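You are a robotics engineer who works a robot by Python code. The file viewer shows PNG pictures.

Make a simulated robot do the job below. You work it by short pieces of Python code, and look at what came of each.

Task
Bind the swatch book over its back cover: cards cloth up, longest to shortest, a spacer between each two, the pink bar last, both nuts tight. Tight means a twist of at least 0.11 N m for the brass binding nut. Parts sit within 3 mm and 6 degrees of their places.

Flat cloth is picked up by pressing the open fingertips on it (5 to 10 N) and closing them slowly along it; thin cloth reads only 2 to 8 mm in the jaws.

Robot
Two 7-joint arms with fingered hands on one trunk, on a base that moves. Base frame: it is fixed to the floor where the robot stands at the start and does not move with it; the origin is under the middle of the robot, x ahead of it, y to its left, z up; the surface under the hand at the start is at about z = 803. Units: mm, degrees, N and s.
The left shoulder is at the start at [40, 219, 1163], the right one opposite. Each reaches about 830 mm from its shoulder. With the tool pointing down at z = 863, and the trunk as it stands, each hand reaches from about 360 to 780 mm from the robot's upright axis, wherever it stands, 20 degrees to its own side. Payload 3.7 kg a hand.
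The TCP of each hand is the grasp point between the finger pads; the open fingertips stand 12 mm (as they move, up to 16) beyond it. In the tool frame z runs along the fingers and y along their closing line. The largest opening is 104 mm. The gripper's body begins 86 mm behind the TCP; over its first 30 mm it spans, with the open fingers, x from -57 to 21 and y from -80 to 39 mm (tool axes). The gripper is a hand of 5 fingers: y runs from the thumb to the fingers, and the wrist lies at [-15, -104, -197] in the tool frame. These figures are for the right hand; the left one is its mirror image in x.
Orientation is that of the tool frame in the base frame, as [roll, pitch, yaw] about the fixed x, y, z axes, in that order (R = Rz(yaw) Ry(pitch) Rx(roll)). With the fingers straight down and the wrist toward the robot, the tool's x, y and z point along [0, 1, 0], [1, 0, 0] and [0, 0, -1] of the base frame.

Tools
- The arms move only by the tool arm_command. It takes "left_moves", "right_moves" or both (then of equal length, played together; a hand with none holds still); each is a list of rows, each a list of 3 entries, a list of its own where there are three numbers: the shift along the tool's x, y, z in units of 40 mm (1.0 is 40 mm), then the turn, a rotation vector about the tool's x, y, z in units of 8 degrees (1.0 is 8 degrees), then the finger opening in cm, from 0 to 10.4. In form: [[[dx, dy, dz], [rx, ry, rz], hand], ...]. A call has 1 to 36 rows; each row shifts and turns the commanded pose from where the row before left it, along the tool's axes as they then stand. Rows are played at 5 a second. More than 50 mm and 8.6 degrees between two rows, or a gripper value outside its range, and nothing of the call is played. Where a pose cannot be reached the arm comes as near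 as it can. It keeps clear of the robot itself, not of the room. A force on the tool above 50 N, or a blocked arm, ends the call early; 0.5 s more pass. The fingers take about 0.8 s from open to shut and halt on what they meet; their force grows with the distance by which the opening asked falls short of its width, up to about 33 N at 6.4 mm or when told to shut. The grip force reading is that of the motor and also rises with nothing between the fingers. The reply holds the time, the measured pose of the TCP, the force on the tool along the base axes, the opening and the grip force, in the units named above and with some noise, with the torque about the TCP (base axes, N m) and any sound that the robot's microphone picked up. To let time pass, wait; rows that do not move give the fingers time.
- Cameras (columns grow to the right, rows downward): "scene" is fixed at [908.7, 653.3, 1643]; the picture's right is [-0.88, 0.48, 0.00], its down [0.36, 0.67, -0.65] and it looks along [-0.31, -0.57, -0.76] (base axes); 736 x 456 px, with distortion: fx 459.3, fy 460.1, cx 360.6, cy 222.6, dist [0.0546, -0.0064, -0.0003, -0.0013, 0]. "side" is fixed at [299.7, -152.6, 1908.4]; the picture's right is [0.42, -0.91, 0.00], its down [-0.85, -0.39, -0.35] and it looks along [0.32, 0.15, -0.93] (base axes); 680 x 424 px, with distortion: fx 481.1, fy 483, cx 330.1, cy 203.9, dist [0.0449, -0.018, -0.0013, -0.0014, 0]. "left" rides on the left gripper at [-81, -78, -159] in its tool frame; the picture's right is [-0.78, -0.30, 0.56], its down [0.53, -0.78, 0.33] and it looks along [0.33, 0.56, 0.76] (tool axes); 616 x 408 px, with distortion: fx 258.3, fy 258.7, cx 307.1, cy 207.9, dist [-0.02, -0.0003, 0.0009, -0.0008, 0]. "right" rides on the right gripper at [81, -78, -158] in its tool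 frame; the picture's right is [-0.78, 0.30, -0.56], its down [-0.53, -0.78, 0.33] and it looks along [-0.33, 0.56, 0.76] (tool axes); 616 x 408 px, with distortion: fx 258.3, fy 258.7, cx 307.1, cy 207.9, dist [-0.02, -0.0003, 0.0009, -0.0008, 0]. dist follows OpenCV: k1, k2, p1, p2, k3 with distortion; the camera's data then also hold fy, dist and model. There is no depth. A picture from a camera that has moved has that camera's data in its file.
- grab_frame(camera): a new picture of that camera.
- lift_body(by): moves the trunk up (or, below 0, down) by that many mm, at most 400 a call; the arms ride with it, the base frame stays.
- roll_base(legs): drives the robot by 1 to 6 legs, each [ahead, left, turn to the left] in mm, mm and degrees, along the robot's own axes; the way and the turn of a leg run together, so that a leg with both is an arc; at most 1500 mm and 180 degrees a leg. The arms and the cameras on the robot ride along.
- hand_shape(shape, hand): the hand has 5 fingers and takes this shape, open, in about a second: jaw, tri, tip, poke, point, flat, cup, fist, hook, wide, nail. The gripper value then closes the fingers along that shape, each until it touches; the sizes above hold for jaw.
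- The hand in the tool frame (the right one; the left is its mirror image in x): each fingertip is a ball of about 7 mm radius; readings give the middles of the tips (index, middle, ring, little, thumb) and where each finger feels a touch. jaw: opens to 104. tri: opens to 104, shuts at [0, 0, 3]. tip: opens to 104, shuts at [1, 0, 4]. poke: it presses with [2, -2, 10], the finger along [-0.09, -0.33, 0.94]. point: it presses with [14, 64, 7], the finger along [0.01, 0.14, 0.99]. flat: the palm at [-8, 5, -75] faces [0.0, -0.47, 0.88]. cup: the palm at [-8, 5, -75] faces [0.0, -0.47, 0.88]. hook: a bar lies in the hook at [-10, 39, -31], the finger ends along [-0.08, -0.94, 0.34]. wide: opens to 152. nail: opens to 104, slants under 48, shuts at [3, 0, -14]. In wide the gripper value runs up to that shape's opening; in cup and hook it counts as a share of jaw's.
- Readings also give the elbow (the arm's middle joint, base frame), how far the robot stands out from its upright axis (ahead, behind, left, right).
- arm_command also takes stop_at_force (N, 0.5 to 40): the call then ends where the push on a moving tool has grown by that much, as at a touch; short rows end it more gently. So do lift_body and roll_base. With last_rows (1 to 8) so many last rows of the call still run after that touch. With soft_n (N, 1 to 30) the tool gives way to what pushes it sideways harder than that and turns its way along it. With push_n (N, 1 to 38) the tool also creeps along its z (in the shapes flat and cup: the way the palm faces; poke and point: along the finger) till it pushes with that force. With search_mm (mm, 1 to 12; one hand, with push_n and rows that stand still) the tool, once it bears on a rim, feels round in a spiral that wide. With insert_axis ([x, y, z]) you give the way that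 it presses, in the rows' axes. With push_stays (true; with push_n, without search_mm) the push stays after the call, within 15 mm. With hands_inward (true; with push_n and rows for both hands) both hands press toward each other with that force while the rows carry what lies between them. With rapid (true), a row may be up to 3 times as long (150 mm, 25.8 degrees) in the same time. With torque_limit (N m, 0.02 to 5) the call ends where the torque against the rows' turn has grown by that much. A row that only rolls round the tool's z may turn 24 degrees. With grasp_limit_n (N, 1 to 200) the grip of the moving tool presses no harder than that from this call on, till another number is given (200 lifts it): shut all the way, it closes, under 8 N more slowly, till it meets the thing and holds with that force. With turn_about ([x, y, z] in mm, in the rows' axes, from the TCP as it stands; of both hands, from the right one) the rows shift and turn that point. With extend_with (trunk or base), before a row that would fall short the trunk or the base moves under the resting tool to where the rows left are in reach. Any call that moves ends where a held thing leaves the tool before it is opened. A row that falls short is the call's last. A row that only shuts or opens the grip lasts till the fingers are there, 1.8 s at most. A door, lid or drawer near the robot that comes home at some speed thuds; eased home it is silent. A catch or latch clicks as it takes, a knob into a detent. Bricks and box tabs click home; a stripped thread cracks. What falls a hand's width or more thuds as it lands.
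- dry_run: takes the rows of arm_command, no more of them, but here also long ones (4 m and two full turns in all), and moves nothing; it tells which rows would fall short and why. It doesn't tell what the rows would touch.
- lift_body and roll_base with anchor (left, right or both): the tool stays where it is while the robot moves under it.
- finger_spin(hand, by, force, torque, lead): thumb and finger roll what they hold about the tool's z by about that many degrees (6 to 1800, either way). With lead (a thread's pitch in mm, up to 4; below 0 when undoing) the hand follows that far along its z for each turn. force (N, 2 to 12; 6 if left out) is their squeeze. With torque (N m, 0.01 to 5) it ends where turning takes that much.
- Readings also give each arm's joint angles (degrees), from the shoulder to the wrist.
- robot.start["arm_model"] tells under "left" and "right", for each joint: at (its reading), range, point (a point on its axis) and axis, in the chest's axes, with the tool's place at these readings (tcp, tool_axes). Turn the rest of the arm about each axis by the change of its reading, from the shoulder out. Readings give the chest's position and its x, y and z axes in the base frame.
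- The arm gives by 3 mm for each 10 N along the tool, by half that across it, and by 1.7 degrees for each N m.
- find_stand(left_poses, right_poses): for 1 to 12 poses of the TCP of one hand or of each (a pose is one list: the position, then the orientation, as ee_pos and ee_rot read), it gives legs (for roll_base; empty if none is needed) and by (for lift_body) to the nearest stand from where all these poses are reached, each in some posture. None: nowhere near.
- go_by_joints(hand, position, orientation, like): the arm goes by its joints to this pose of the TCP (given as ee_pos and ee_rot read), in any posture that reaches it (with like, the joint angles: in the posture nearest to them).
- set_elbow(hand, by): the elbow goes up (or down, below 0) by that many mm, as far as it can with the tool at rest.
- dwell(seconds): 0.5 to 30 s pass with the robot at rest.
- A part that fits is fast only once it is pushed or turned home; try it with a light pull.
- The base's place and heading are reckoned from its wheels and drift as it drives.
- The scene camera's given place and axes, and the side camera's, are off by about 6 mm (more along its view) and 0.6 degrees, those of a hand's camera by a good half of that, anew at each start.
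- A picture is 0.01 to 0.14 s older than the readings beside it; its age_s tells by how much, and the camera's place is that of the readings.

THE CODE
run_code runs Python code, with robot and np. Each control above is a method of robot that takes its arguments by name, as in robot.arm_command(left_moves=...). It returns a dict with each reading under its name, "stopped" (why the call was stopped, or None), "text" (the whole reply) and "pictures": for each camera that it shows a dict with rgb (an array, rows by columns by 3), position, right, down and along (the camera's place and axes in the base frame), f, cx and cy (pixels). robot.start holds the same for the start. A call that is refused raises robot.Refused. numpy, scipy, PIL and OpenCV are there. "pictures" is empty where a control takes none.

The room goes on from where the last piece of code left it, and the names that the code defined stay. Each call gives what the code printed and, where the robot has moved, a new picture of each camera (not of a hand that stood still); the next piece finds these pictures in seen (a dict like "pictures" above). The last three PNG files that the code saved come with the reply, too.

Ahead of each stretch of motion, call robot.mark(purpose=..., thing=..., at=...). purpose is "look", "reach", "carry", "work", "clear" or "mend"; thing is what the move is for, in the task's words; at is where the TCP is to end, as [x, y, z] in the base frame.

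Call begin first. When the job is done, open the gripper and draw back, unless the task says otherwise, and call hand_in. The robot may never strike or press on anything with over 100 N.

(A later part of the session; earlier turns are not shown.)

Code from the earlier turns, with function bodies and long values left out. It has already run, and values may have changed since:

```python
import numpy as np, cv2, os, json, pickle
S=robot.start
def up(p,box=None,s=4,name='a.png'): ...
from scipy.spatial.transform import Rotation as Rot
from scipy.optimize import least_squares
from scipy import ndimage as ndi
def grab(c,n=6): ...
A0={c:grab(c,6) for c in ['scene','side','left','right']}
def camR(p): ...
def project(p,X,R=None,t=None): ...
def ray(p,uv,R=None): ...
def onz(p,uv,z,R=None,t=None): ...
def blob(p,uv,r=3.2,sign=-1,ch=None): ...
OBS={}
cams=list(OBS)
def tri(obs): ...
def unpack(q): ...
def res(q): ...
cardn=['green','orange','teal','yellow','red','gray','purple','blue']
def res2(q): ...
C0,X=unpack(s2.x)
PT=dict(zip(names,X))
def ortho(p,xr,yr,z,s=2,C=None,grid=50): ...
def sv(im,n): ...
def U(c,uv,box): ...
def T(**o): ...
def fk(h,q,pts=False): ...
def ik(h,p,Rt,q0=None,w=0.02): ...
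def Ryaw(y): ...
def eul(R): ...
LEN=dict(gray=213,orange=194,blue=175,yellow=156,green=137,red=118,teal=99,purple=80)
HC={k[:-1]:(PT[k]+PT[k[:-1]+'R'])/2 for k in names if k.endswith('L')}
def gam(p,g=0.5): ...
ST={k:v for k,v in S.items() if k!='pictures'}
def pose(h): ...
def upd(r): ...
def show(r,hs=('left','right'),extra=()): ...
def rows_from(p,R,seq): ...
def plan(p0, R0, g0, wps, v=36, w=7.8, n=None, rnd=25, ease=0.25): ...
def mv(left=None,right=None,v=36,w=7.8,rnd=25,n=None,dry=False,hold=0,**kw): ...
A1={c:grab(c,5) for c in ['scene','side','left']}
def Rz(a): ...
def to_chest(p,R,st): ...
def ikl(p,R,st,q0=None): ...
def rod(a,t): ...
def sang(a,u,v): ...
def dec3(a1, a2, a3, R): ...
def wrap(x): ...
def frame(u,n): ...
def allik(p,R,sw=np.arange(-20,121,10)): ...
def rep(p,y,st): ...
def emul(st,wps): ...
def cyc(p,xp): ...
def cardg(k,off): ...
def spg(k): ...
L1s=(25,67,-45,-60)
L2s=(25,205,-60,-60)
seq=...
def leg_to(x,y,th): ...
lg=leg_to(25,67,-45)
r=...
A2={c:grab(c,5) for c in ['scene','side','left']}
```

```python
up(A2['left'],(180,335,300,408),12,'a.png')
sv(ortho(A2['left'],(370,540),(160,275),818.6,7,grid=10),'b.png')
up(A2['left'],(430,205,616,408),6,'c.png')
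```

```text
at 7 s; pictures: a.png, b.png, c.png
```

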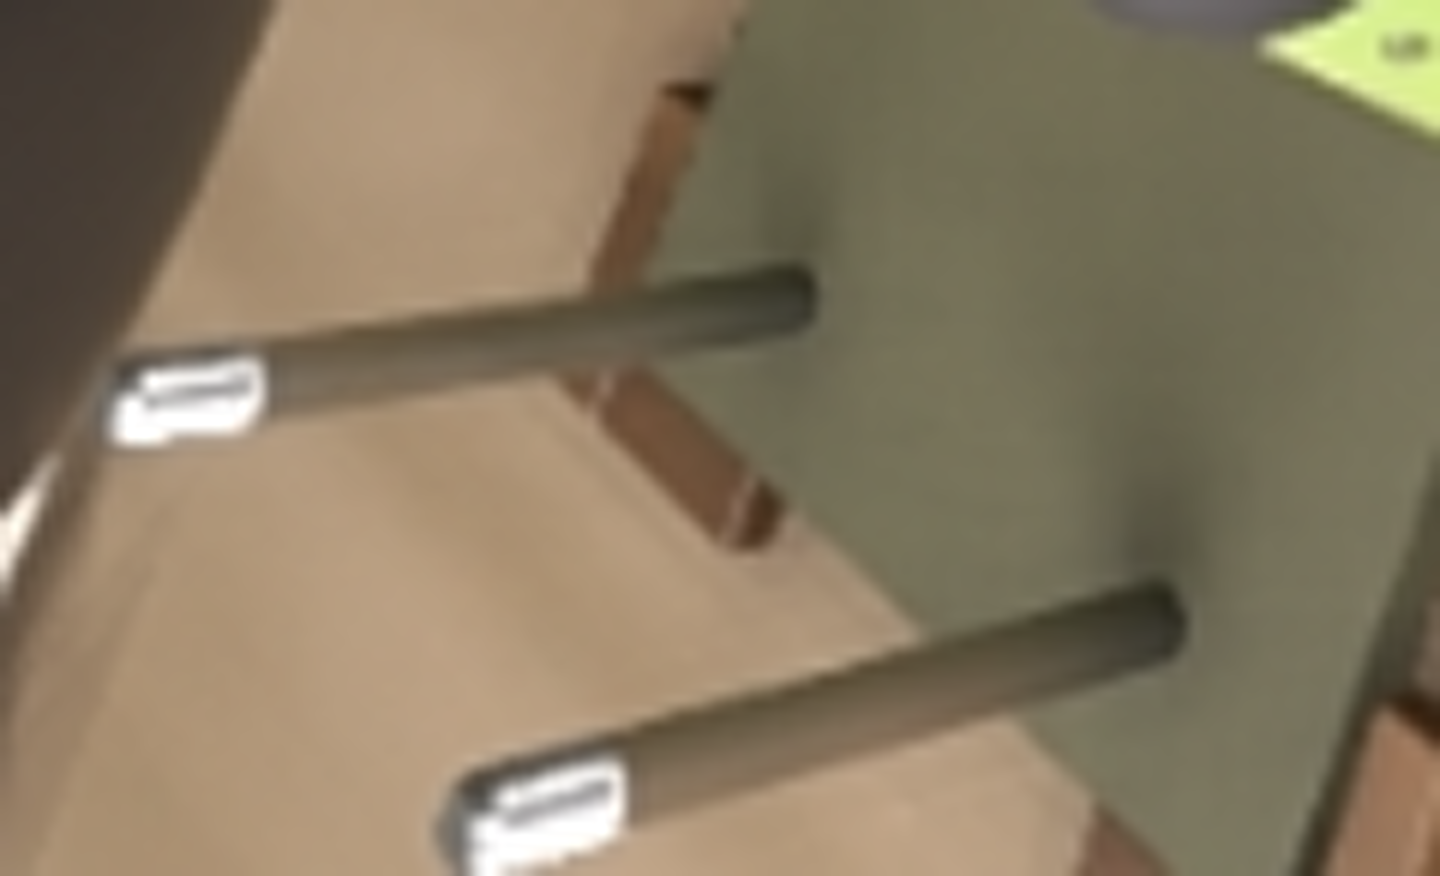

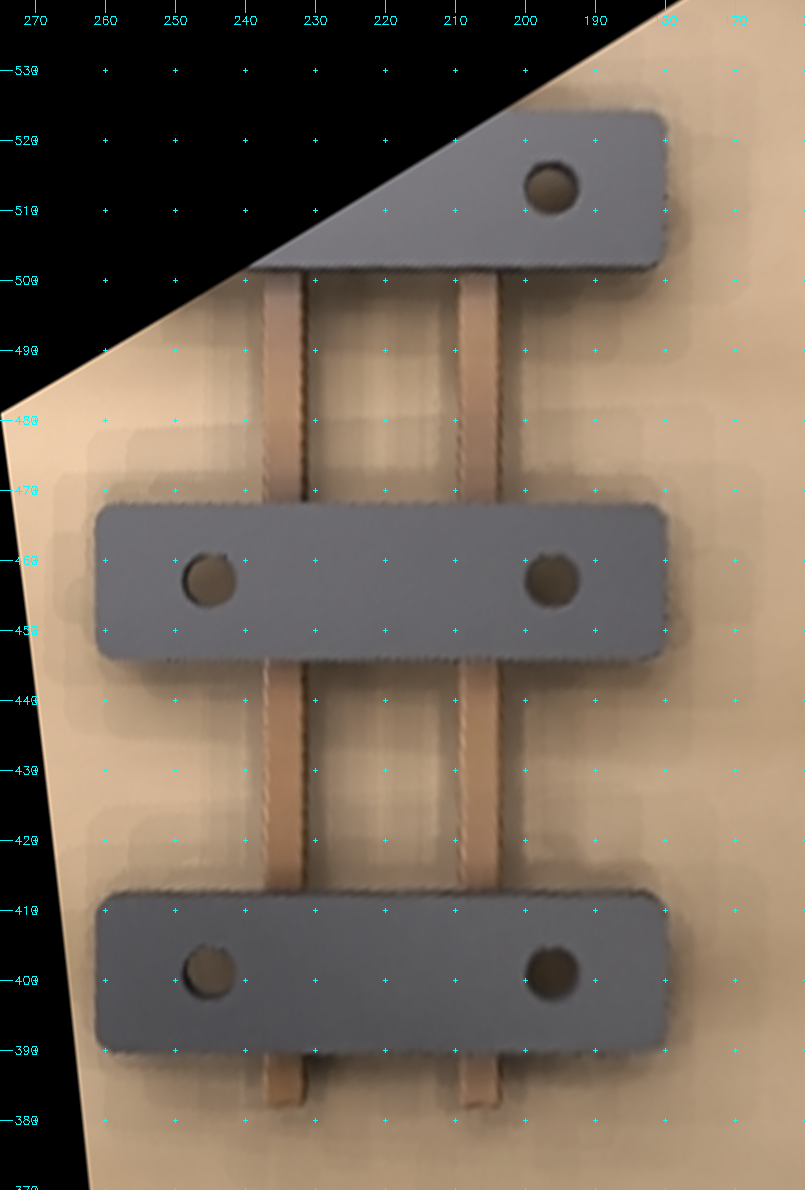

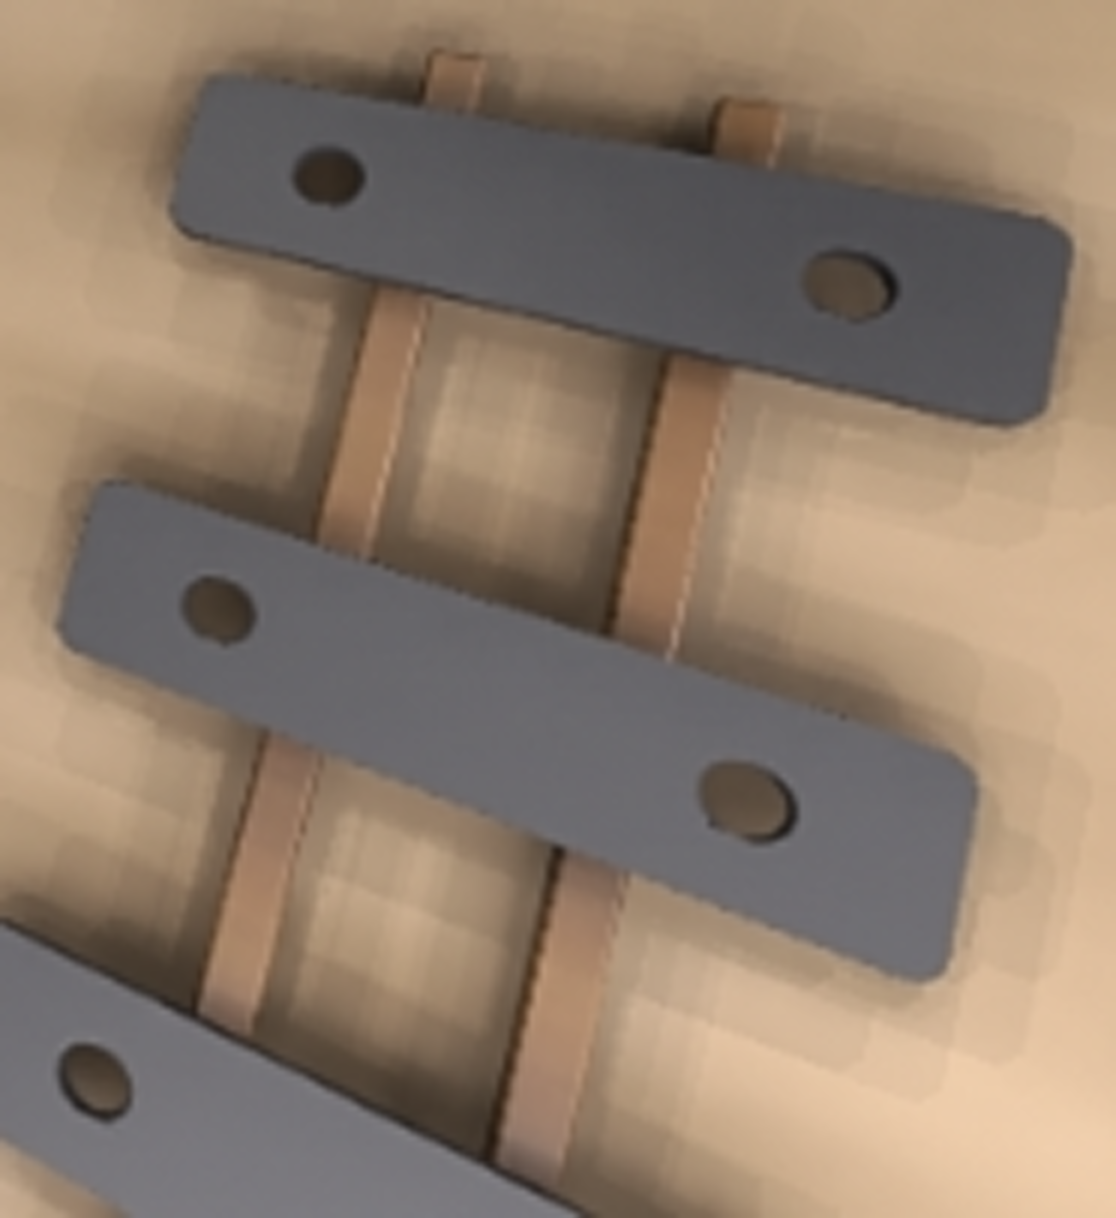

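```python
def img(p): return p['f32'] if 'f32' in p else p['rgb'].astype(np.float32)
def samp(im,uv):
    uv=np.asarray(uv,np.float64);sh=uv.shape[:-1];uv=uv.reshape(-1,2)
    return np.stack([ndi.map_coordinates(im[...,c],[uv[:,1],uv[:,0]],order=1,mode='nearest') for c in range(3)],-1).reshape(sh+(3,))
def edge(im,uv,nrm,half=3.0,sig=None):
    # offset along nrm of the strongest colour step, and its strength
    s=np.arange(-half-1,half+1.01,0.125);pr=samp(im,uv[:,None,:]+nrm[:,None,:]*s[None,:,None])
    g=np.linalg.norm(ndi.gaussian_filter1d(pr,4,axis=1,order=1),axis=2)*8
    wgt=np.exp(-0.5*(s/(sig or half))**2)*(np.abs(s)<=half)
    i=np.argmax(g*wgt,1);off=np.zeros(len(uv));st=np.zeros(len(uv))
    for k in range(len(uv)):
        j=i[k]
        while 0<j<len(s)-1 and (g[k,j+1]>g[k,j] or g[k,j-1]>g[k,j]): j+=1 if g[k,j+1]>g[k,j-1] else -1
        a=max(j-8,0);b=min(j+9,len(s));w=np.clip(g[k,a:b]-0.5*g[k,j],0,None)+1e-9
        off[k]=(w*s[a:b]).sum()/w.sum();st[k]=g[k,j]
    return off,st
def hole_c(p,C,X,rad,half=2.5):
    # centre (pixel) of a hole whose rim is seen; X its rough place
    im=img(p);X=np.array(X,float);a=np.linspace(0,2*np.pi,40,endpoint=False);d=np.c_[np.cos(a),np.sin(a),0*a]
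    for it in range(3):
        uv=project(p,X+rad*d,*C);n=project(p,X+(rad+.2)*d,*C)-uv;n/=np.linalg.norm(n,axis=1,keepdims=True)
        off,st=edge(im,uv,n,half if it==0 else 1.5);Q=onz(p,uv+n*off[:,None],X[2],*C)[:,:2]
        s=least_squares(lambda c:np.linalg.norm(Q-c[:2],axis=1)-c[2],[X[0],X[1],rad],loss='soft_l1',f_scale=0.15)
        X[:2]=s.x[:2];rad=s.x[2]
    return project(p,X,*C)[0],X,rad,np.std(s.fun)
def post_line(p,C,xy,z0,z1,rad=3.1,n=14,half=2.0):
    im=img(p);zs=np.linspace(z0,z1,n);X=np.c_[np.tile(xy,(n,1)),zs]
    v=np.r_[np.array(xy)-C[1][:2],0];v/=np.linalg.norm(v);t=np.array([-v[1],v[0],0]);E=[]
    c=project(p,X,*C);d=c[-1]-c[0];d/=np.linalg.norm(d);nn=np.array([-d[1],d[0]])
    for sg in(1,-1):
        uv=project(p,X+sg*rad*t,*C);uv=c+np.outer((uv-c)@nn,nn);N=np.tile(nn,(n,1));off,st=edge(im,uv,N,half);e=uv+N*off[:,None]
        r_=ray(p,e,C[0]);E.append((r_@t)/(r_@v)*np.linalg.norm(np.array(xy)-C[1][:2]))
    a,b=np.median(E[0]),np.median(E[1])
    mid=np.array(xy)+t[:2]*(a+b)/2
    return project(p,np.r_[mid,(z0+z1)/2],*C)[0],mid,a-b,(np.std(E[0]),np.std(E[1]))
# mount of the left camera in the tool frame
p=A2['left'];tp,tR=pose('left');print(tR.T@(p['position']-tp),(tR.T@camR(p)).round(4))
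p=A0['left'];tp0=np.array(S['left_ee_pos']);tR0=Rot.from_euler('xyz',S['left_ee_rot'],degrees=True).as_matrix();print(tR0.T@(p['position']-tp0),(tR0.T@camR(p)).round(4))
def nomC(p): return (camR(p),p['position'])
for k,X in dict(i2L=(401,245),i2R=(401,196),i1L=(457,245),i1R=(457,196),i0R=(513,196)).items():
    print(k,hole_c(A2['left'],nomC(A2['left']),np.r_[X,818.6],4))
for nm,p,C in (('scene',A0['scene'],C0['scene']),('side',A0['side'],C0['side']),('l0',A0['left'],C0['left']),('r0',A0['right'],C0['right'])):
    for xy in ((590,59.7),(590,11.2)): print(nm,post_line(p,C,xy,825,868,half=1.2))
print(project(A2['left'],[[590,59.7,815],[590,11.2,815],[590,59.7,886],[590,11.2,886]]))
```

```text
[ -81.88881737  -80.20257546 -157.14021917] [[-0.7779  0.5339  0.3315]
 [-0.2957 -0.7764  0.5565]
 [ 0.5545  0.3349  0.7618]]
[ -81.84007573  -77.74247514 -157.85740262] [[-0.7749  0.5366  0.3341]
 [-0.2961 -0.7752  0.5581]
 [ 0.5584  0.3335  0.7595]]
i2L (array([571.07486234, 252.01966587]), array([401.04440384, 245.20960228, 818.6       ]), np.float64(3.959337993072692), np.float64(0.12303442564833225))
i2R (array([484.26275381, 233.95719693]), array([400.94048982, 196.16961898, 818.6       ]), np.float64(3.8442142245908273), np.float64(0.07648011647319752))
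i1L (array([554.06550325, 338.14574972]), array([457.14224211, 245.20601681, 818.6       ]), np.float64(3.9486912818174225), np.float64(0.11157075034429766))
i1R (array([465.88135675, 306.22813138]), array([457.12612505, 196.16883079, 818.6       ]), np.float64(3.9049863687843605), np.float64(0.08897607171110752))
i0R (array([445.31199829, 384.87655971]), array([513.24629996, 196.28529974, 818.6       ]), np.float64(3.9215415077666105), np.float64(0.06664163187864988))
scene (array([358.44529967, 227.54375421]), array([589.84093456,  59.78595874]), np.float64(5.359105681845363), (np.float64(0.6593757628196324), np.float64(0.44890152835953306)))
scene (array([348.53940275, 213.59905558]), array([589.79456139,  11.30262704]), np.float64(5.244218352471963), (np.float64(1.0211133720434458), np.float64(1.2021074866320367)))
side (array([298.6166101 , 224.78925431]), array([590.25528373,  59.35619028]), np.float64(5.71426654867853), (np.float64(0.23585781578441), np.float64(0.49161966457791817)))
side (array([317.53717958, 233.21230375]), array([590.23669545,  10.7897071 ]), np.float64(5.523905712344945), (np.float64(0.30760238412639207), np.float64(0.13563750136509256)))
l0 (array([467.04353003, 173.66264633]), array([589.89126709,  59.46713474]), np.float64(5.628487435594177), (np.float64(0.2636219217766578), np.float64(0.1430385420806051)))
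l0 (array([497.36885864, 155.63972262]), array([589.83809068,  10.97425527]), np.float64(5.862599412107269), (np.float64(0.24459182133492025), np.float64(0.7923339143695568)))
r0 (array([ 96.0406125 , 126.59503774]), array([589.8495198 ,  59.87165279]), np.float64(5.5984369155220834), (np.float64(0.49003313102720786), np.float64(0.0559628611445571)))
r0 (array([128.33684376, 146.46342907]), array([589.78172599,  11.53985759]), np.float64(5.5921926920878064), (np.float64(0.09833728819447263), np.float64(0.06129847049033485)))
[[275.98043515 380.70735165]
 [246.3232302  354.73794557]
 [217.71436544 396.01449005]
 [188.88418034 361.96743145]]
at 7 s; pictures: none, as the robot has not moved
```

```python
print(seen['left']['position'],A2['left']['position'],seen['left']['along'],A2['left']['along'])
for h in ('left','right'):
    p=seen[h];tp,tR=pose(h);print(h,(tR.T@(p['position']-tp)).round(2),(tR.T@camR(p)).round(4).tolist())
    p=S['pictures'][h];tp0=np.array(S[h+'_ee_pos']);tR0=Rot.from_euler('xyz',S[h+'_ee_rot'],degrees=True).as_matrix();print(h,(tR0.T@(p['position']-tp0)).round(2),(tR0.T@camR(p)).round(4).tolist())
tp1=np.array([288.2, 335.1, 951.6]);tR1=Rot.from_euler('xyz',[180.0, 0.3, 0.2],degrees=True).as_matrix();p=A1['left'];print((tR1.T@(p['position']-tp1)).round(2),(tR1.T@camR(p)).round(4).tolist())
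# FK from joints
for h in ('left','right'):
    a,b=fk(h,ST[h+'_joint angles']);Rc=np.array(ST['chest axes']).T
    print(h,Rc@a+ST['chest position'],ST[h+'_ee_pos'],eul(Rc@b))
    a,b=fk(h,S[h+'_joint angles']);Rc=np.array(S['chest axes']).T
    print(h,Rc@a+S['chest position'],S[h+'_ee_pos'],eul(Rc@b))
```

```text
[ 460.2  213.3 1049.7] [ 460.2  213.3 1049.7] [-0.1557 -0.63   -0.7608] [-0.1557 -0.63   -0.7608]
left [ -81.89  -80.2  -157.14] [[-0.7779, 0.5339, 0.3315], [-0.2957, -0.7764, 0.5565], [0.5545, 0.3349, 0.7618]]
left [ -81.84  -77.74 -157.86] [[-0.7749, 0.5366, 0.3341], [-0.2961, -0.7752, 0.5581], [0.5584, 0.3335, 0.7595]]
right [  81.02  -80.18 -155.82] [[-0.7742, -0.5369, -0.3351], [0.2974, -0.776, 0.5563], [-0.5587, 0.3311, 0.7604]]
right [  80.12  -79.08 -158.7 ] [[-0.7774, -0.5334, -0.3333], [0.2955, -0.7775, 0.5551], [-0.5552, 0.3331, 0.7621]]
[ -79.75  -79.58 -158.18] [[-0.7751, 0.5369, 0.3332], [-0.2971, -0.7751, 0.5577], [0.5577, 0.3332, 0.7602]]
left [460.40368994 100.67769028 893.05139483] [462.0, 98.5, 892.7] [ 1.79823258e+02  3.64881714e-02 -4.46976550e+01]
left [ 469.34290945  231.50120699 1126.92754708] [472.3, 231.9, 1126.0] [ 1.79991716e+02 -4.01366932e-02  8.99691565e+01]
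right [ 204.08217146 -403.45323601 1045.60640775] [205.7, -405.4, 1045.6] [1.79944854e+02 1.42545766e-02 4.51841398e+01]
right [ 458.99720981 -204.11077276 1104.97102544] [463.2, -203.8, 1104.0] [1.79943713e+02 1.92445717e-02 8.99651337e+01]
at 7 s; pictures: none, as the robot has not moved
```

```python
from scipy.sparse import lil_matrix
def meta(p): return {k:v for k,v in p.items() if k not in('rgb','f32','reply')}
VIEWS=[]   # dict(p,cam,stand,pts{name:(uv,sig)},lines{post:(uv,sig)})
PAR={'scene':np.zeros(6),'side':np.zeros(6),'right':np.zeros(6),'left':np.zeros(6),'st1':np.zeros(3)}
for k,v in PT.items(): PAR['p_'+k]=v.copy()
PAR['postL']=np.array([590,59.6]);PAR['postR']=np.array([590,11.1]);PAR['zc']=np.array([818.]);PAR['zs']=np.array([818.6])
CEN=np.array([550.,0,0])
def st_apply(s,R,t,P=None):
    P=P or PAR
    if s==0: return R,t
    o=P['st%d'%s];M=rod(np.array([0,0,1.]),np.radians(o[2]));return M@R,M@(t-CEN)+CEN+[o[0],o[1],0]
def rv(w):
    a=np.linalg.norm(w);return np.eye(3) if a<1e-12 else rod(w/a,np.radians(a))
def camC(p,cam,stand=0,P=None,e=None):
    P=P or PAR;R=p['_R'] if '_R' in p else camR(p);q=P[cam]
    t=p['position']+R@q[3:];R=R@rv(q[:3])
    if e is not None: t=t+e[3:];R=rv(e[:3])@R
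    return st_apply(stand,R,t,P) if cam=='left' else (R,t)
def addview(p,cam,stand,pts,lines={}):
    m_=meta(p);m_['_R']=camR(p);VIEWS.append(dict(p=m_,cam=cam,stand=stand,pts=dict(pts),lines=dict(lines)))
    if cam=='left': PAR['e%d'%(len(VIEWS)-1)]=np.zeros(6)
def vres(i,P):
    v=VIEWS[i];e=P.get('e%d'%i);C=camC(v['p'],v['cam'],v['stand'],P,e);r=[]
    if v['pts']:
        ks=list(v['pts']);r.append(((project(v['p'],np.array([P['p_'+k] for k in ks]),*C)-np.array([v['pts'][k][0] for k in ks]))/np.array([v['pts'][k][1] for k in ks])[:,None]).ravel())
    for k,(uv,sg) in v['lines'].items():
        d=ray(v['p'],uv,C[0])[0];a=P[k]-C[1][:2];r.append([(d[0]*a[1]-d[1]*a[0])/np.hypot(d[0],d[1])/sg])
    if e is not None: r.append(e/np.r_[[ESIG[0]]*3,[ESIG[1]]*3])
    return np.concatenate(r)
ESIG=(0.04,0.25)
def pres(P):
    r=[P['scene']/[.4,.4,.4,4,4,7],P['side']/[.4,.4,.4,4,4,7],P['right']/[.25,.25,.25,2.2,2.2,3.5],P['left']/[.25,.25,.25,2.2,2.2,3.5]]
    for k in P:
        if k.startswith('st'): r.append(P[k]/[15,15,2])
    r.append([(P['p_'+k+s][2]-P['zc'][0])/.08 for k in cardn for s in 'LR'])
    r.append([(P['p_'+k+s][2]-P['zs'][0])/.08 for k in ('i0','i1','i2','o0','o1','o2','o3') for s in 'LR'])
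    r.append([(P['p_pinkL'][2]-P['p_pinkR'][2])/.08])
    ds=[np.linalg.norm(P['p_'+k+'L']-P['p_'+k+'R']) for k in HC]+[np.linalg.norm(P['postL']-P['postR'])];r.append((np.array(ds)-np.mean(ds))/.05)
    return np.concatenate(r)
def deps(i):
    v=VIEWS[i];return {v['cam'],'st%d'%v['stand'],'e%d'%i}|{'p_'+k for k in v['pts']}|set(v['lines'])
def solve(it=4,verbose=True):
    for _ in range(it):
        keys=list(PAR);off=np.r_[0,np.cumsum([len(PAR[k]) for k in keys])];H=np.eye(off[-1])*1e-6;g=np.zeros(off[-1]);cost=0;n=0
        blocks=[(lambda P,i=i:vres(i,P),deps(i)) for i in range(len(VIEWS))]+[(pres,{k for k in keys if not(k[0]=='e')})]
        for f,dp in blocks:
            r0=f(PAR);w=1/np.sqrt(1+(r0/2.5)**2);J=[];idx=[]
            for j,k in enumerate(keys):
                if k in dp:
                    for a in range(len(PAR[k])):
                        PAR[k][a]+=1e-4;J.append((f(PAR)-r0)/1e-4);PAR[k][a]-=1e-4;idx.append(off[j]+a)
            J=np.array(J).T;H[np.ix_(idx,idx)]+=J.T@(J*w[:,None]);g[idx]+=J.T@(r0*w);cost+=(r0*r0*w).sum();n+=len(r0)
        d=-np.linalg.solve(H,g)
        for j,k in enumerate(keys): PAR[k]+=d[off[j]:off[j+1]]
    sd=np.sqrt(np.diag(np.linalg.inv(H)))
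    if verbose:
        print('cost',round(cost,1),'n',n,'par',off[-1])
        for j,k in enumerate(keys):
            if not k.startswith('p_') and (k[0]!='e' or int(k[1:])>=len(VIEWS)-4): print(k,PAR[k].round(2),'+-',sd[off[j]:off[j+1]].round(2))
for c in cams:
    pts={k:(uv,0.3 if k[1].isdigit() else 0.1) for k,uv in OBS[c].items()};lines={}
    for k in('postL','postR'): lines[k]=(post_line(A0[c],C0[c],PAR[k],825,868,rad=2.85,half=1.2)[0],0.35 if c in('scene','side') else 0.2)
    addview(A0[c],c,0,pts,lines)
solve()
def find_holes(p,stand,keys,half=3.0,shift=(0,0,0),draw=None):
    C=camC(p,'left',stand);out={}
    for k in keys:
        X=PAR['p_'+k]+shift;rad=3.95 if k[1].isdigit() else 3.6
        uv,X2,r_,sd=hole_c(p,C,X,rad,half);print(k,(X2-PAR['p_'+k])[:2].round(2),round(r_,2),round(sd,2))
        if abs(r_-rad)<0.6 and sd<0.35: out[k]=(uv,0.15)
    return out
h1=find_holes(A1['left'],0,['o0L','o0R','o1L','o1R','o2L','i2L','i2R'],half=2)
addview(A1['left'],'left',0,h1)
PAR['st1'][:]=[-2,-3,0]
h2=find_holes(A2['left'],1,['i2L','i2R','i1L','i1R','i0R'],half=4)
addview(A2['left'],'left',1,h2);solve(verbose=False)
C=camC(A2['left'],'left',1);ln={}
for k in('postL','postR'):
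    o=post_line(A2['left'],C,PAR[k],822,868,rad=2.85,half=2.5);print(o,PAR[k]);ln[k]=(o[0],0.12)
VIEWS[-1]['lines']=ln;solve()
```

```text
cost 71.9 n 289 par 135
scene [ 0.05  0.19  0.03 -1.77 -0.76 -3.04] +- [0.08 0.13 0.13 2.53 2.75 4.33]
side [ 0.32 -0.02  0.1   2.64  4.96  1.27] +- [0.13 0.09 0.13 2.04 2.38 3.74]
right [ 0.04 -0.35 -0.02 -0.96 -0.44 -2.85] +- [0.15 0.09 0.11 1.66 1.78 2.07]
left [-0.28  0.04  0.04 -0.22 -0.52  1.73] +- [0.15 0.11 0.12 1.64 1.66 2.02]
st1 [0. 0. 0.] +- [15. 15.  2.]
postL [589.31  60.29] +- [2.26 1.51]
postR [589.24  11.92] +- [2.26 1.53]
zc [818.4] +- [3.44]
zs [819.23] +- [3.47]
e2 [ 0.    0.01  0.    0.01  0.   -0.  ] +- [0.04 0.04 0.04 0.25 0.25 0.25]
o0L [-1.36 -0.81] 5.25 1.0
o0R [-1.77  1.03] 4.86 0.82
o1L [-1.24  0.01] 5.53 1.1
o1R [-1.54  0.14] 5.18 1.24
o2L [-0.69  0.63] 6.28 1.08
i2L [-1.14  0.01] 5.91 1.22
i2R [-1.27  0.66] 5.74 1.41
i2L [ 1.38 -1.09] 3.93 0.12
i2R [ 1.64 -1.36] 3.81 0.08
i1L [ 1.48 -1.14] 3.92 0.11
i1R [ 1.74 -1.46] 3.88 0.09
i0R [ 2.05 -1.28] 3.9 0.07
(array([255.47735308, 392.4222692 ]), array([589.48149974,  60.5868274 ]), np.float64(5.800922618148198), (np.float64(0.057927532030623154), np.float64(0.045217780913940304))) [589.13892181  60.28238929]
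(array([225.30656087, 362.60974798]), array([589.50681459,  12.34337743]), np.float64(5.71138750195964), (np.float64(0.4963628143292596), np.float64(0.17419443815084396))) [589.06630585  12.04751971]
cost 73.8 n 313 par 147
scene [ 0.06  0.2   0.02 -1.83 -1.72 -1.02] +- [0.08 0.13 0.13 2.51 2.32 3.13]
side [ 0.32 -0.02  0.1   2.37  4.77  3.01] +- [0.13 0.09 0.13 1.97 2.36 2.81]
right [ 0.05 -0.35 -0.02 -1.02 -1.   -3.09] +- [0.15 0.09 0.11 1.64 1.64 2.01]
left [-0.23  0.03  0.03 -0.04 -0.48  1.71] +- [0.14 0.1  0.12 1.59 1.63 1.99]
st1 [-4.15 -2.6  -0.18] +- [3.28 2.87 0.09]
postL [589.06  60.29] +- [2.11 1.49]
postR [588.99  12.05] +- [2.12 1.5 ]
zc [820.15] +- [2.38]
zs [821.07] +- [2.35]
e2 [0.   0.   0.   0.01 0.   0.02] +- [0.04 0.04 0.04 0.25 0.25 0.25]
e4 [0. 0. 0. 0. 0. 0.] +- [0.04 0.04 0.04 0.25 0.25 0.25]
e5 [-0.   -0.   -0.   -0.   -0.   -0.03] +- [0.04 0.04 0.04 0.25 0.25 0.25]
at 7 s; pictures: none, as the robot has not moved
```

```python
sv(ortho(A1['left'],(370,600),(160,400),PAR['zs'][0],5,camC(A1['left'],'left',0),grid=10),'a.png')
print({k:PAR['p_'+k].round(1) for k in ['o0L','o0R','o1L','o1R','o2L','i2L','i2R']})
```

```text
{'o0L': array([564.5, 372.3, 821.1]), 'o0R': array([564.5, 324.1, 821.1]), 'o1L': array([509.3, 372.1, 821.1]), 'o1R': array([509.1, 323.8, 821.1]), 'o2L': array([453.9, 372.4, 821.1]), 'i2L': array([398.6, 241.7, 821.1]), 'i2R': array([398.5, 193.4, 821.1])}
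at 7 s; pictures: a.png
```

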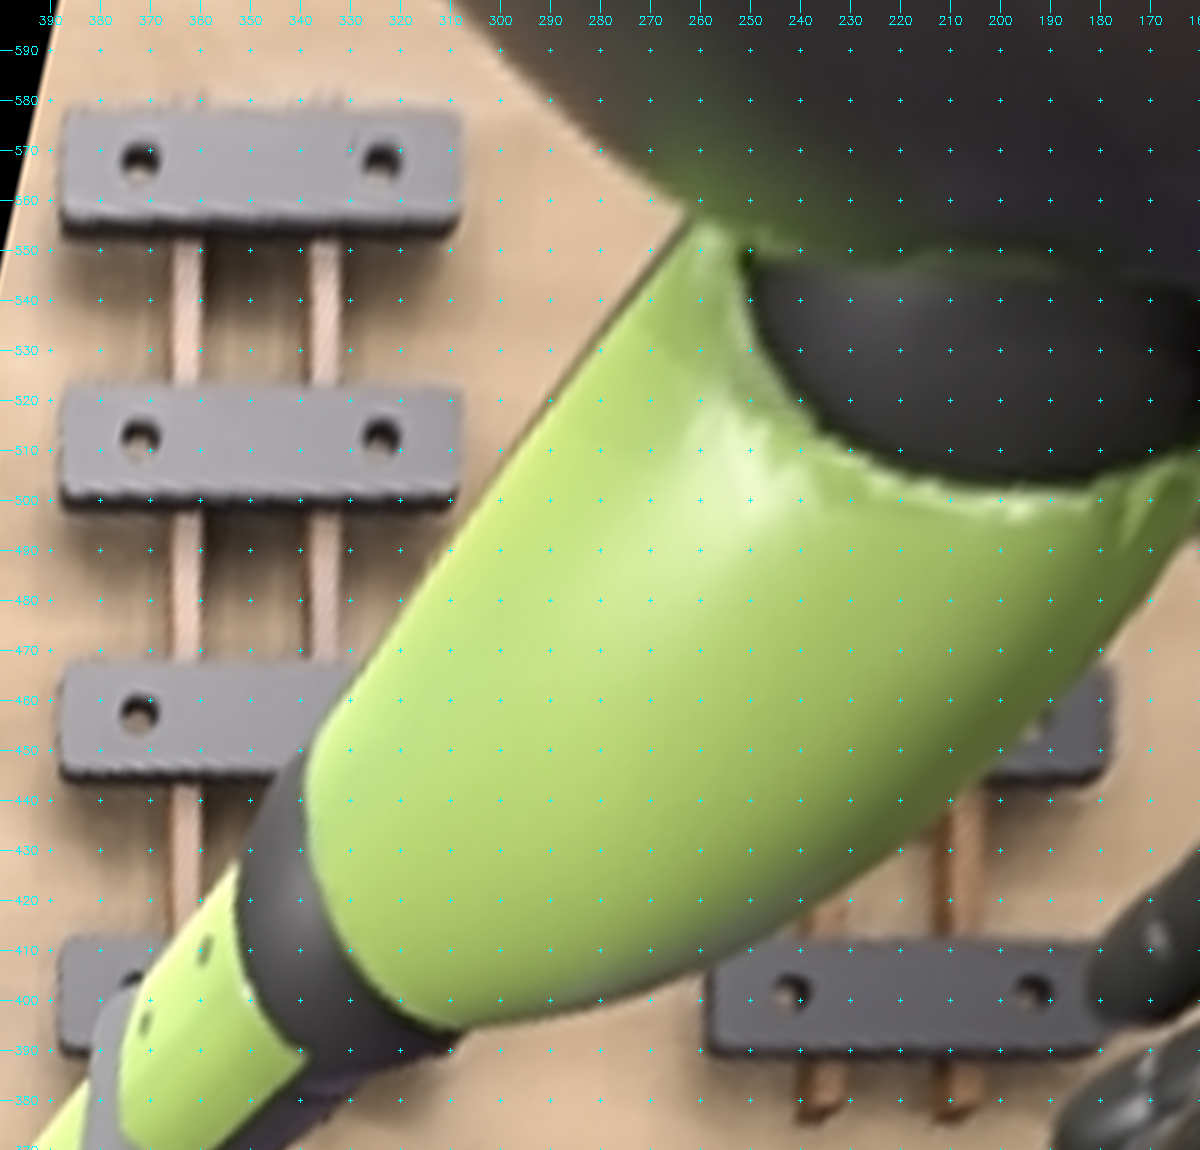

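```python
h1=find_holes(A1['left'],0,['o0L','o0R','o1L','o1R','o2L','i2L','i2R'],half=1.2,shift=(3.1,0,0))
C=camC(A1['left'],'left',0)
man=dict(o0L=(567.6,372.1),o0R=(567.6,323.7),o1L=(512.3,372.1),o1R=(512.3,323.8),o2L=(457.2,372.1),i2L=(401.6,241.7),i2R=(401.6,193.3))
VIEWS[4]['pts']={k:(project(A1['left'],np.r_[v,PAR['zs']],*C)[0],0.3) for k,v in man.items()}
solve()
def centers():
    return {k:(PAR['p_'+k+'L']+PAR['p_'+k+'R'])/2 for k in HC}
for k,v in centers().items(): print(k,v.round(1))
print(np.linalg.norm(PAR['postL']-PAR['postR']))
```

```text
o0L [ 3.84 -0.58] 3.24 0.59
o0R [ 3.51 -0.61] 3.36 0.52
o1L [ 3.4  -0.18] 3.61 1.1
o1R [ 3.58 -0.15] 3.52 0.83
o2L [ 3.11 -0.19] 3.93 0.12
i2L [ 3.64 -1.25] 2.74 1.08
i2R [ 3.81 -1.02] 2.85 0.66
cost 75.7 n 327 par 147
scene [ 0.04  0.19  0.07 -3.   -2.71  0.48] +- [0.07 0.12 0.11 2.08 1.89 2.27]
side [0.35 0.01 0.13 3.15 4.93 4.18] +- [0.12 0.08 0.12 1.84 2.21 2.54]
right [ 0.06 -0.31  0.02 -0.38 -1.1  -2.03] +- [0.15 0.08 0.1  1.49 1.4  1.69]
left [-0.19  0.03  0.04  0.67 -1.95  2.14] +- [0.11 0.09 0.11 1.27 1.05 1.54]
st1 [-1.13 -3.87 -0.2 ] +- [1.16 1.13 0.08]
postL [590.11  59.1 ] +- [1.   0.91]
postR [590.    10.92] +- [1.08 1.01]
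zc [820.61] +- [2.29]
zs [821.23] +- [2.19]
e2 [ 0.    0.    0.    0.03  0.01 -0.01] +- [0.04 0.04 0.04 0.25 0.25 0.24]
e4 [ 0.    0.    0.   -0.03  0.    0.  ] +- [0.04 0.04 0.04 0.25 0.25 0.24]
e5 [ 0. -0. -0. -0. -0.  0.] +- [0.04 0.04 0.04 0.25 0.25 0.24]
blue [ 835.9 -323.   820.6]
gray [ 836.4 -118.5  820.6]
green [837.  393.8 820.6]
i0 [510.4 216.2 821.2]
i1 [455.1 216.2 821.2]
i2 [400.  216.3 821.2]
o0 [565.8 346.6 821.2]
o1 [510.6 346.6 821.2]
o2 [455.3 346.8 821.2]
o3 [400.1 346.9 821.2]
orange [836.8 291.2 820.6]
pink [ 519.9 -165.4  817.1]
purple [ 836.2 -220.8  820.6]
red [836.5 -15.9 820.6]
teal [836.7 188.9 820.6]
yellow [836.6  86.5 820.6]
48.17538157850295
at 7 s; pictures: none, as the robot has not moved
```

```python
MR=camR(dict(right=[-0.7759,-0.2964,0.5569],down=[0.5355,-0.7761,0.3331],along=[0.3335,0.5567,0.7608]));MT=np.array([-81,-78.3,-158.5])
STAND=1;LOG=[]
def tool_from_cam(p):
    R=camR(p)@MR.T;return p['position']-R@MT,R
_pose_read=lambda h:(np.array(ST[h+'_ee_pos'],float),Rot.from_euler('xyz',ST[h+'_ee_rot'],degrees=True).as_matrix())
def pose(h):
    if h=='left': return tool_from_cam(robot.grab_frame(camera='left')['pictures']['left'])
    return _pose_read(h)
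def upd(r):
    ST.update({k:v for k,v in r.items() if k!='pictures'})
    if 'left' in r.get('pictures',{}): LOG.append((np.array(r['left_ee_pos']),np.array(r['left_ee_rot']),meta(r['pictures']['left'])))
    return r
def w2r(p,R=None):
    o=PAR['st%d'%STAND];M=Rz(-o[2]);q=M@(np.array(p,float)-CEN-[o[0],o[1],0])+CEN
    return q if R is None else (q,M@R)
def wpose(p=None):
    t,R=pose('left') if p is None else tool_from_cam(p);R,t=st_apply(STAND,R,t);return t,R
def W(p,R=None,g=None):
    if R is not None and np.isscalar(R): R=Ryaw(R)
    return (w2r(p),None if R is None else w2r(p,R)[1],g)
def sh(r):
    t,R=wpose();print('t',r['clock'],'stopped:',r['stopped'],'| world',t.round(1),eul(R).round(2),'| read',r['left_ee_pos'],r['left_ee_rot'])
    print('  F',r['left_force'],'T',r['left_ft_torque'],'w',r['left_grip_width'],'gf',r['left_finger_force'],'q',r['left_joint angles'])
    print('  tips',r['left_fingertips'])
    skip=('left_ee_pos','left_ee_rot','left_force','left_ft_torque','left_grip_width','left_finger_force','left_joint angles','left_fingertips','left_shape','clock','stopped','text','pictures','stands out','chest axes','trunk travel left (down, up)','robot x, y, heading','left_elbow','chest position')
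    o={k:v for k,v in r.items() if k not in skip and not k.startswith('right') and 'allow a turn' not in k}
    if o: print('  ',o)
c=centers()['gray'];hov=[733,c[1],850]
wp=[W([540,35,935],-25),W([660,-65,925],-4,9.2),W(hov,0,8.9)]
print(mv(left=wp,dry=True)['text'])
robot.mark(purpose='reach',thing='gray card (longest)',at=[733,-118,820])
r=mv(left=wp,rnd=60);sh(r)
B={c:grab(c,4) for c in ['scene','side','left']}
up(B['left'],None,2.5,'a.png')
```

```text
every row is in reach
left fingertips at the last pose, as now bent (base frame): [[728.0, -175.0, 847.0], [745.0, -176.0, 846.0], [762.0, -177.0, 850.0], [777.0, -174.0, 870.0], [734.0, -58.0, 849.0]]
t 10.3 stopped: None | world [ 733.  -119.5  850.3] [-1.7978e+02  6.0000e-02 -5.0000e-02] | read [734.3, -114.8, 851.0] [180.0, 0.0, -0.1]
  F [0.1, 0.0, 0.0] T [-0.04, -0.01, 0.0] w 88.0 gf 0.0 q [69.5, 40.6, -48.5, 42.8, 88.1, -73.0, -53.4]
  tips [[-5.3, 51.1, 4.5], [11.4, 51.3, 3.8], [27.8, 52.8, -0.1], [42.7, 52.9, -16.9], [-0.8, -52.2, 3.1]]
at 10 s; pictures: scene, left, side, a.png
```

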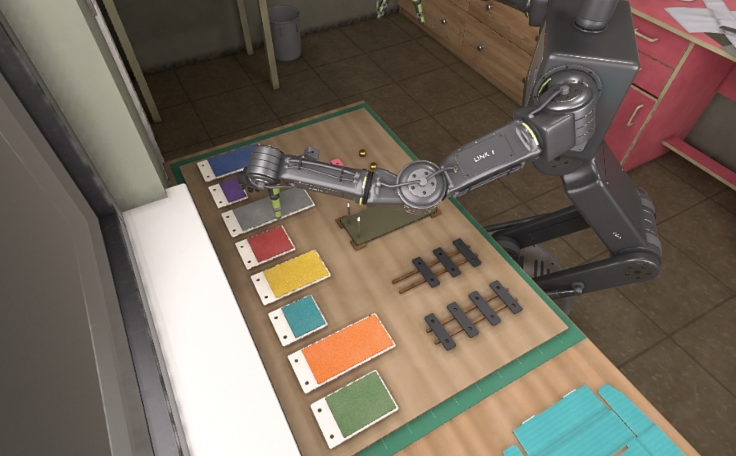

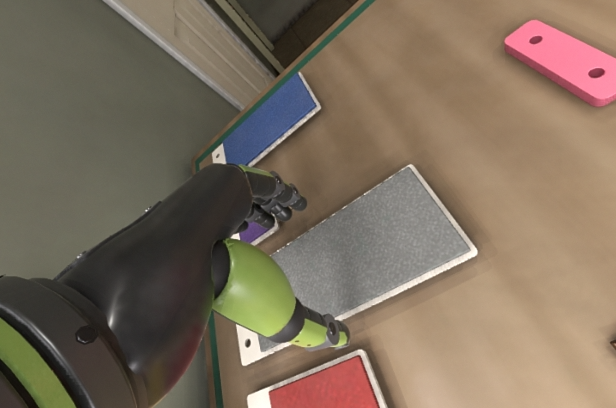

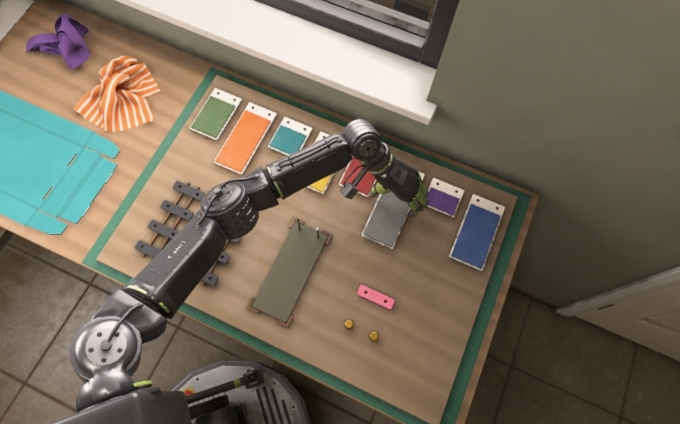

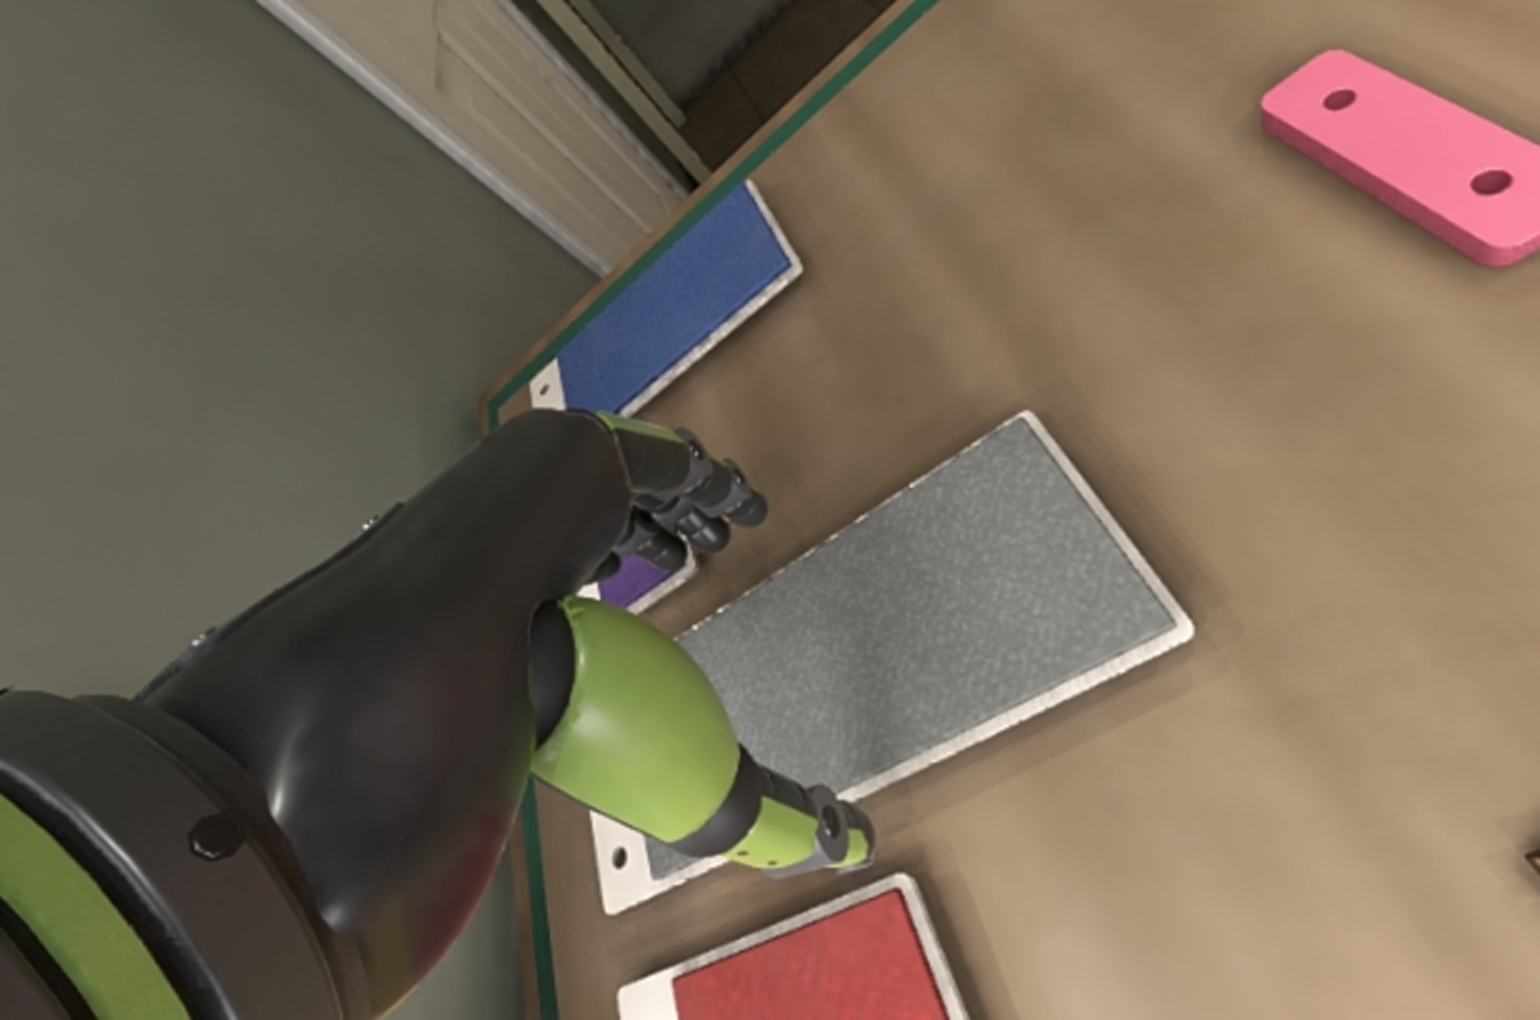

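```python
h=find_holes(B['left'],1,['pinkL','pinkR','grayL'],half=2.5)
C=camC(B['left'],'left',1)
ub=blob(B['left'],project(B['left'],PAR['p_blueR'],*C)[0],r=3.0);print(ub,project(B['left'],PAR['p_blueR'],*C));h['blueR']=(ub,0.3)
addview(B['left'],'left',1,h);solve()
C=camC(B['left'],'left',1,e=PAR['e%d'%(len(VIEWS)-1)])
sv(ortho(B['left'],(620,860),(-190,-40),PAR['zc'][0],5,C,grid=10),'a.png')
t,R=wpose();print(t,eul(R),centers()['gray'])
im=cv2.resize(B['left']['rgb'],None,fx=8,fy=8,interpolation=cv2.INTER_CUBIC)
for tip in ST['left_fingertips']:
    X=t+R@tip;u=project(B['left'],X,*C)[0];rr=258*7/((X-C[1])@C[0][:,2]);cv2.circle(im,tuple(int(x*8+3.5) for x in u),int(rr*8),(255,0,0),1)
sv(im[160*8:370*8,220*8:380*8],'b.png')
```

```text
pinkL [-1.8   0.05] 3.7 0.07
pinkR [-1.56 -0.17] 3.65 0.06
grayL [-0.95  0.68] 3.39 0.1
[217.26395059 155.51787226] [[216.94903655 155.40534513]]
cost 80.2 n 341 par 153
scene [ 0.09  0.26  0.05 -3.61 -2.27  1.89] +- [0.06 0.09 0.09 1.59 1.8  1.81]
side [ 0.35 -0.    0.16  2.45  4.82  6.05] +- [0.1  0.07 0.09 1.62 2.03 1.99]
right [ 0.05 -0.33  0.03 -1.13 -1.8  -2.36] +- [0.12 0.07 0.09 1.32 1.26 1.6 ]
left [-0.24  0.03  0.08  0.08 -2.32  2.11] +- [0.07 0.06 0.08 1.14 0.76 1.52]
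st1 [-1.39 -3.15 -0.22] +- [0.97 0.92 0.06]
postL [589.54  59.72] +- [0.83 0.67]
postR [589.41  11.68] +- [0.9  0.72]
zc [821.73] +- [2.02]
zs [822.55] +- [1.97]
e4 [0.   0.   0.01 0.   0.02 0.01] +- [0.04 0.04 0.04 0.25 0.25 0.24]
e5 [ 0.    0.01  0.01 -0.07  0.02  0.09] +- [0.04 0.04 0.04 0.24 0.24 0.23]
e6 [-0.01 -0.02 -0.01  0.07 -0.02 -0.04] +- [0.04 0.04 0.04 0.24 0.24 0.23]
[ 732.70935091 -118.85149739  850.32342275] [-1.79782925e+02  5.73962732e-02 -7.24452601e-02] [ 835.0902128  -117.36978663  821.72294614]
at 10 s; pictures: a.png, b.png
```

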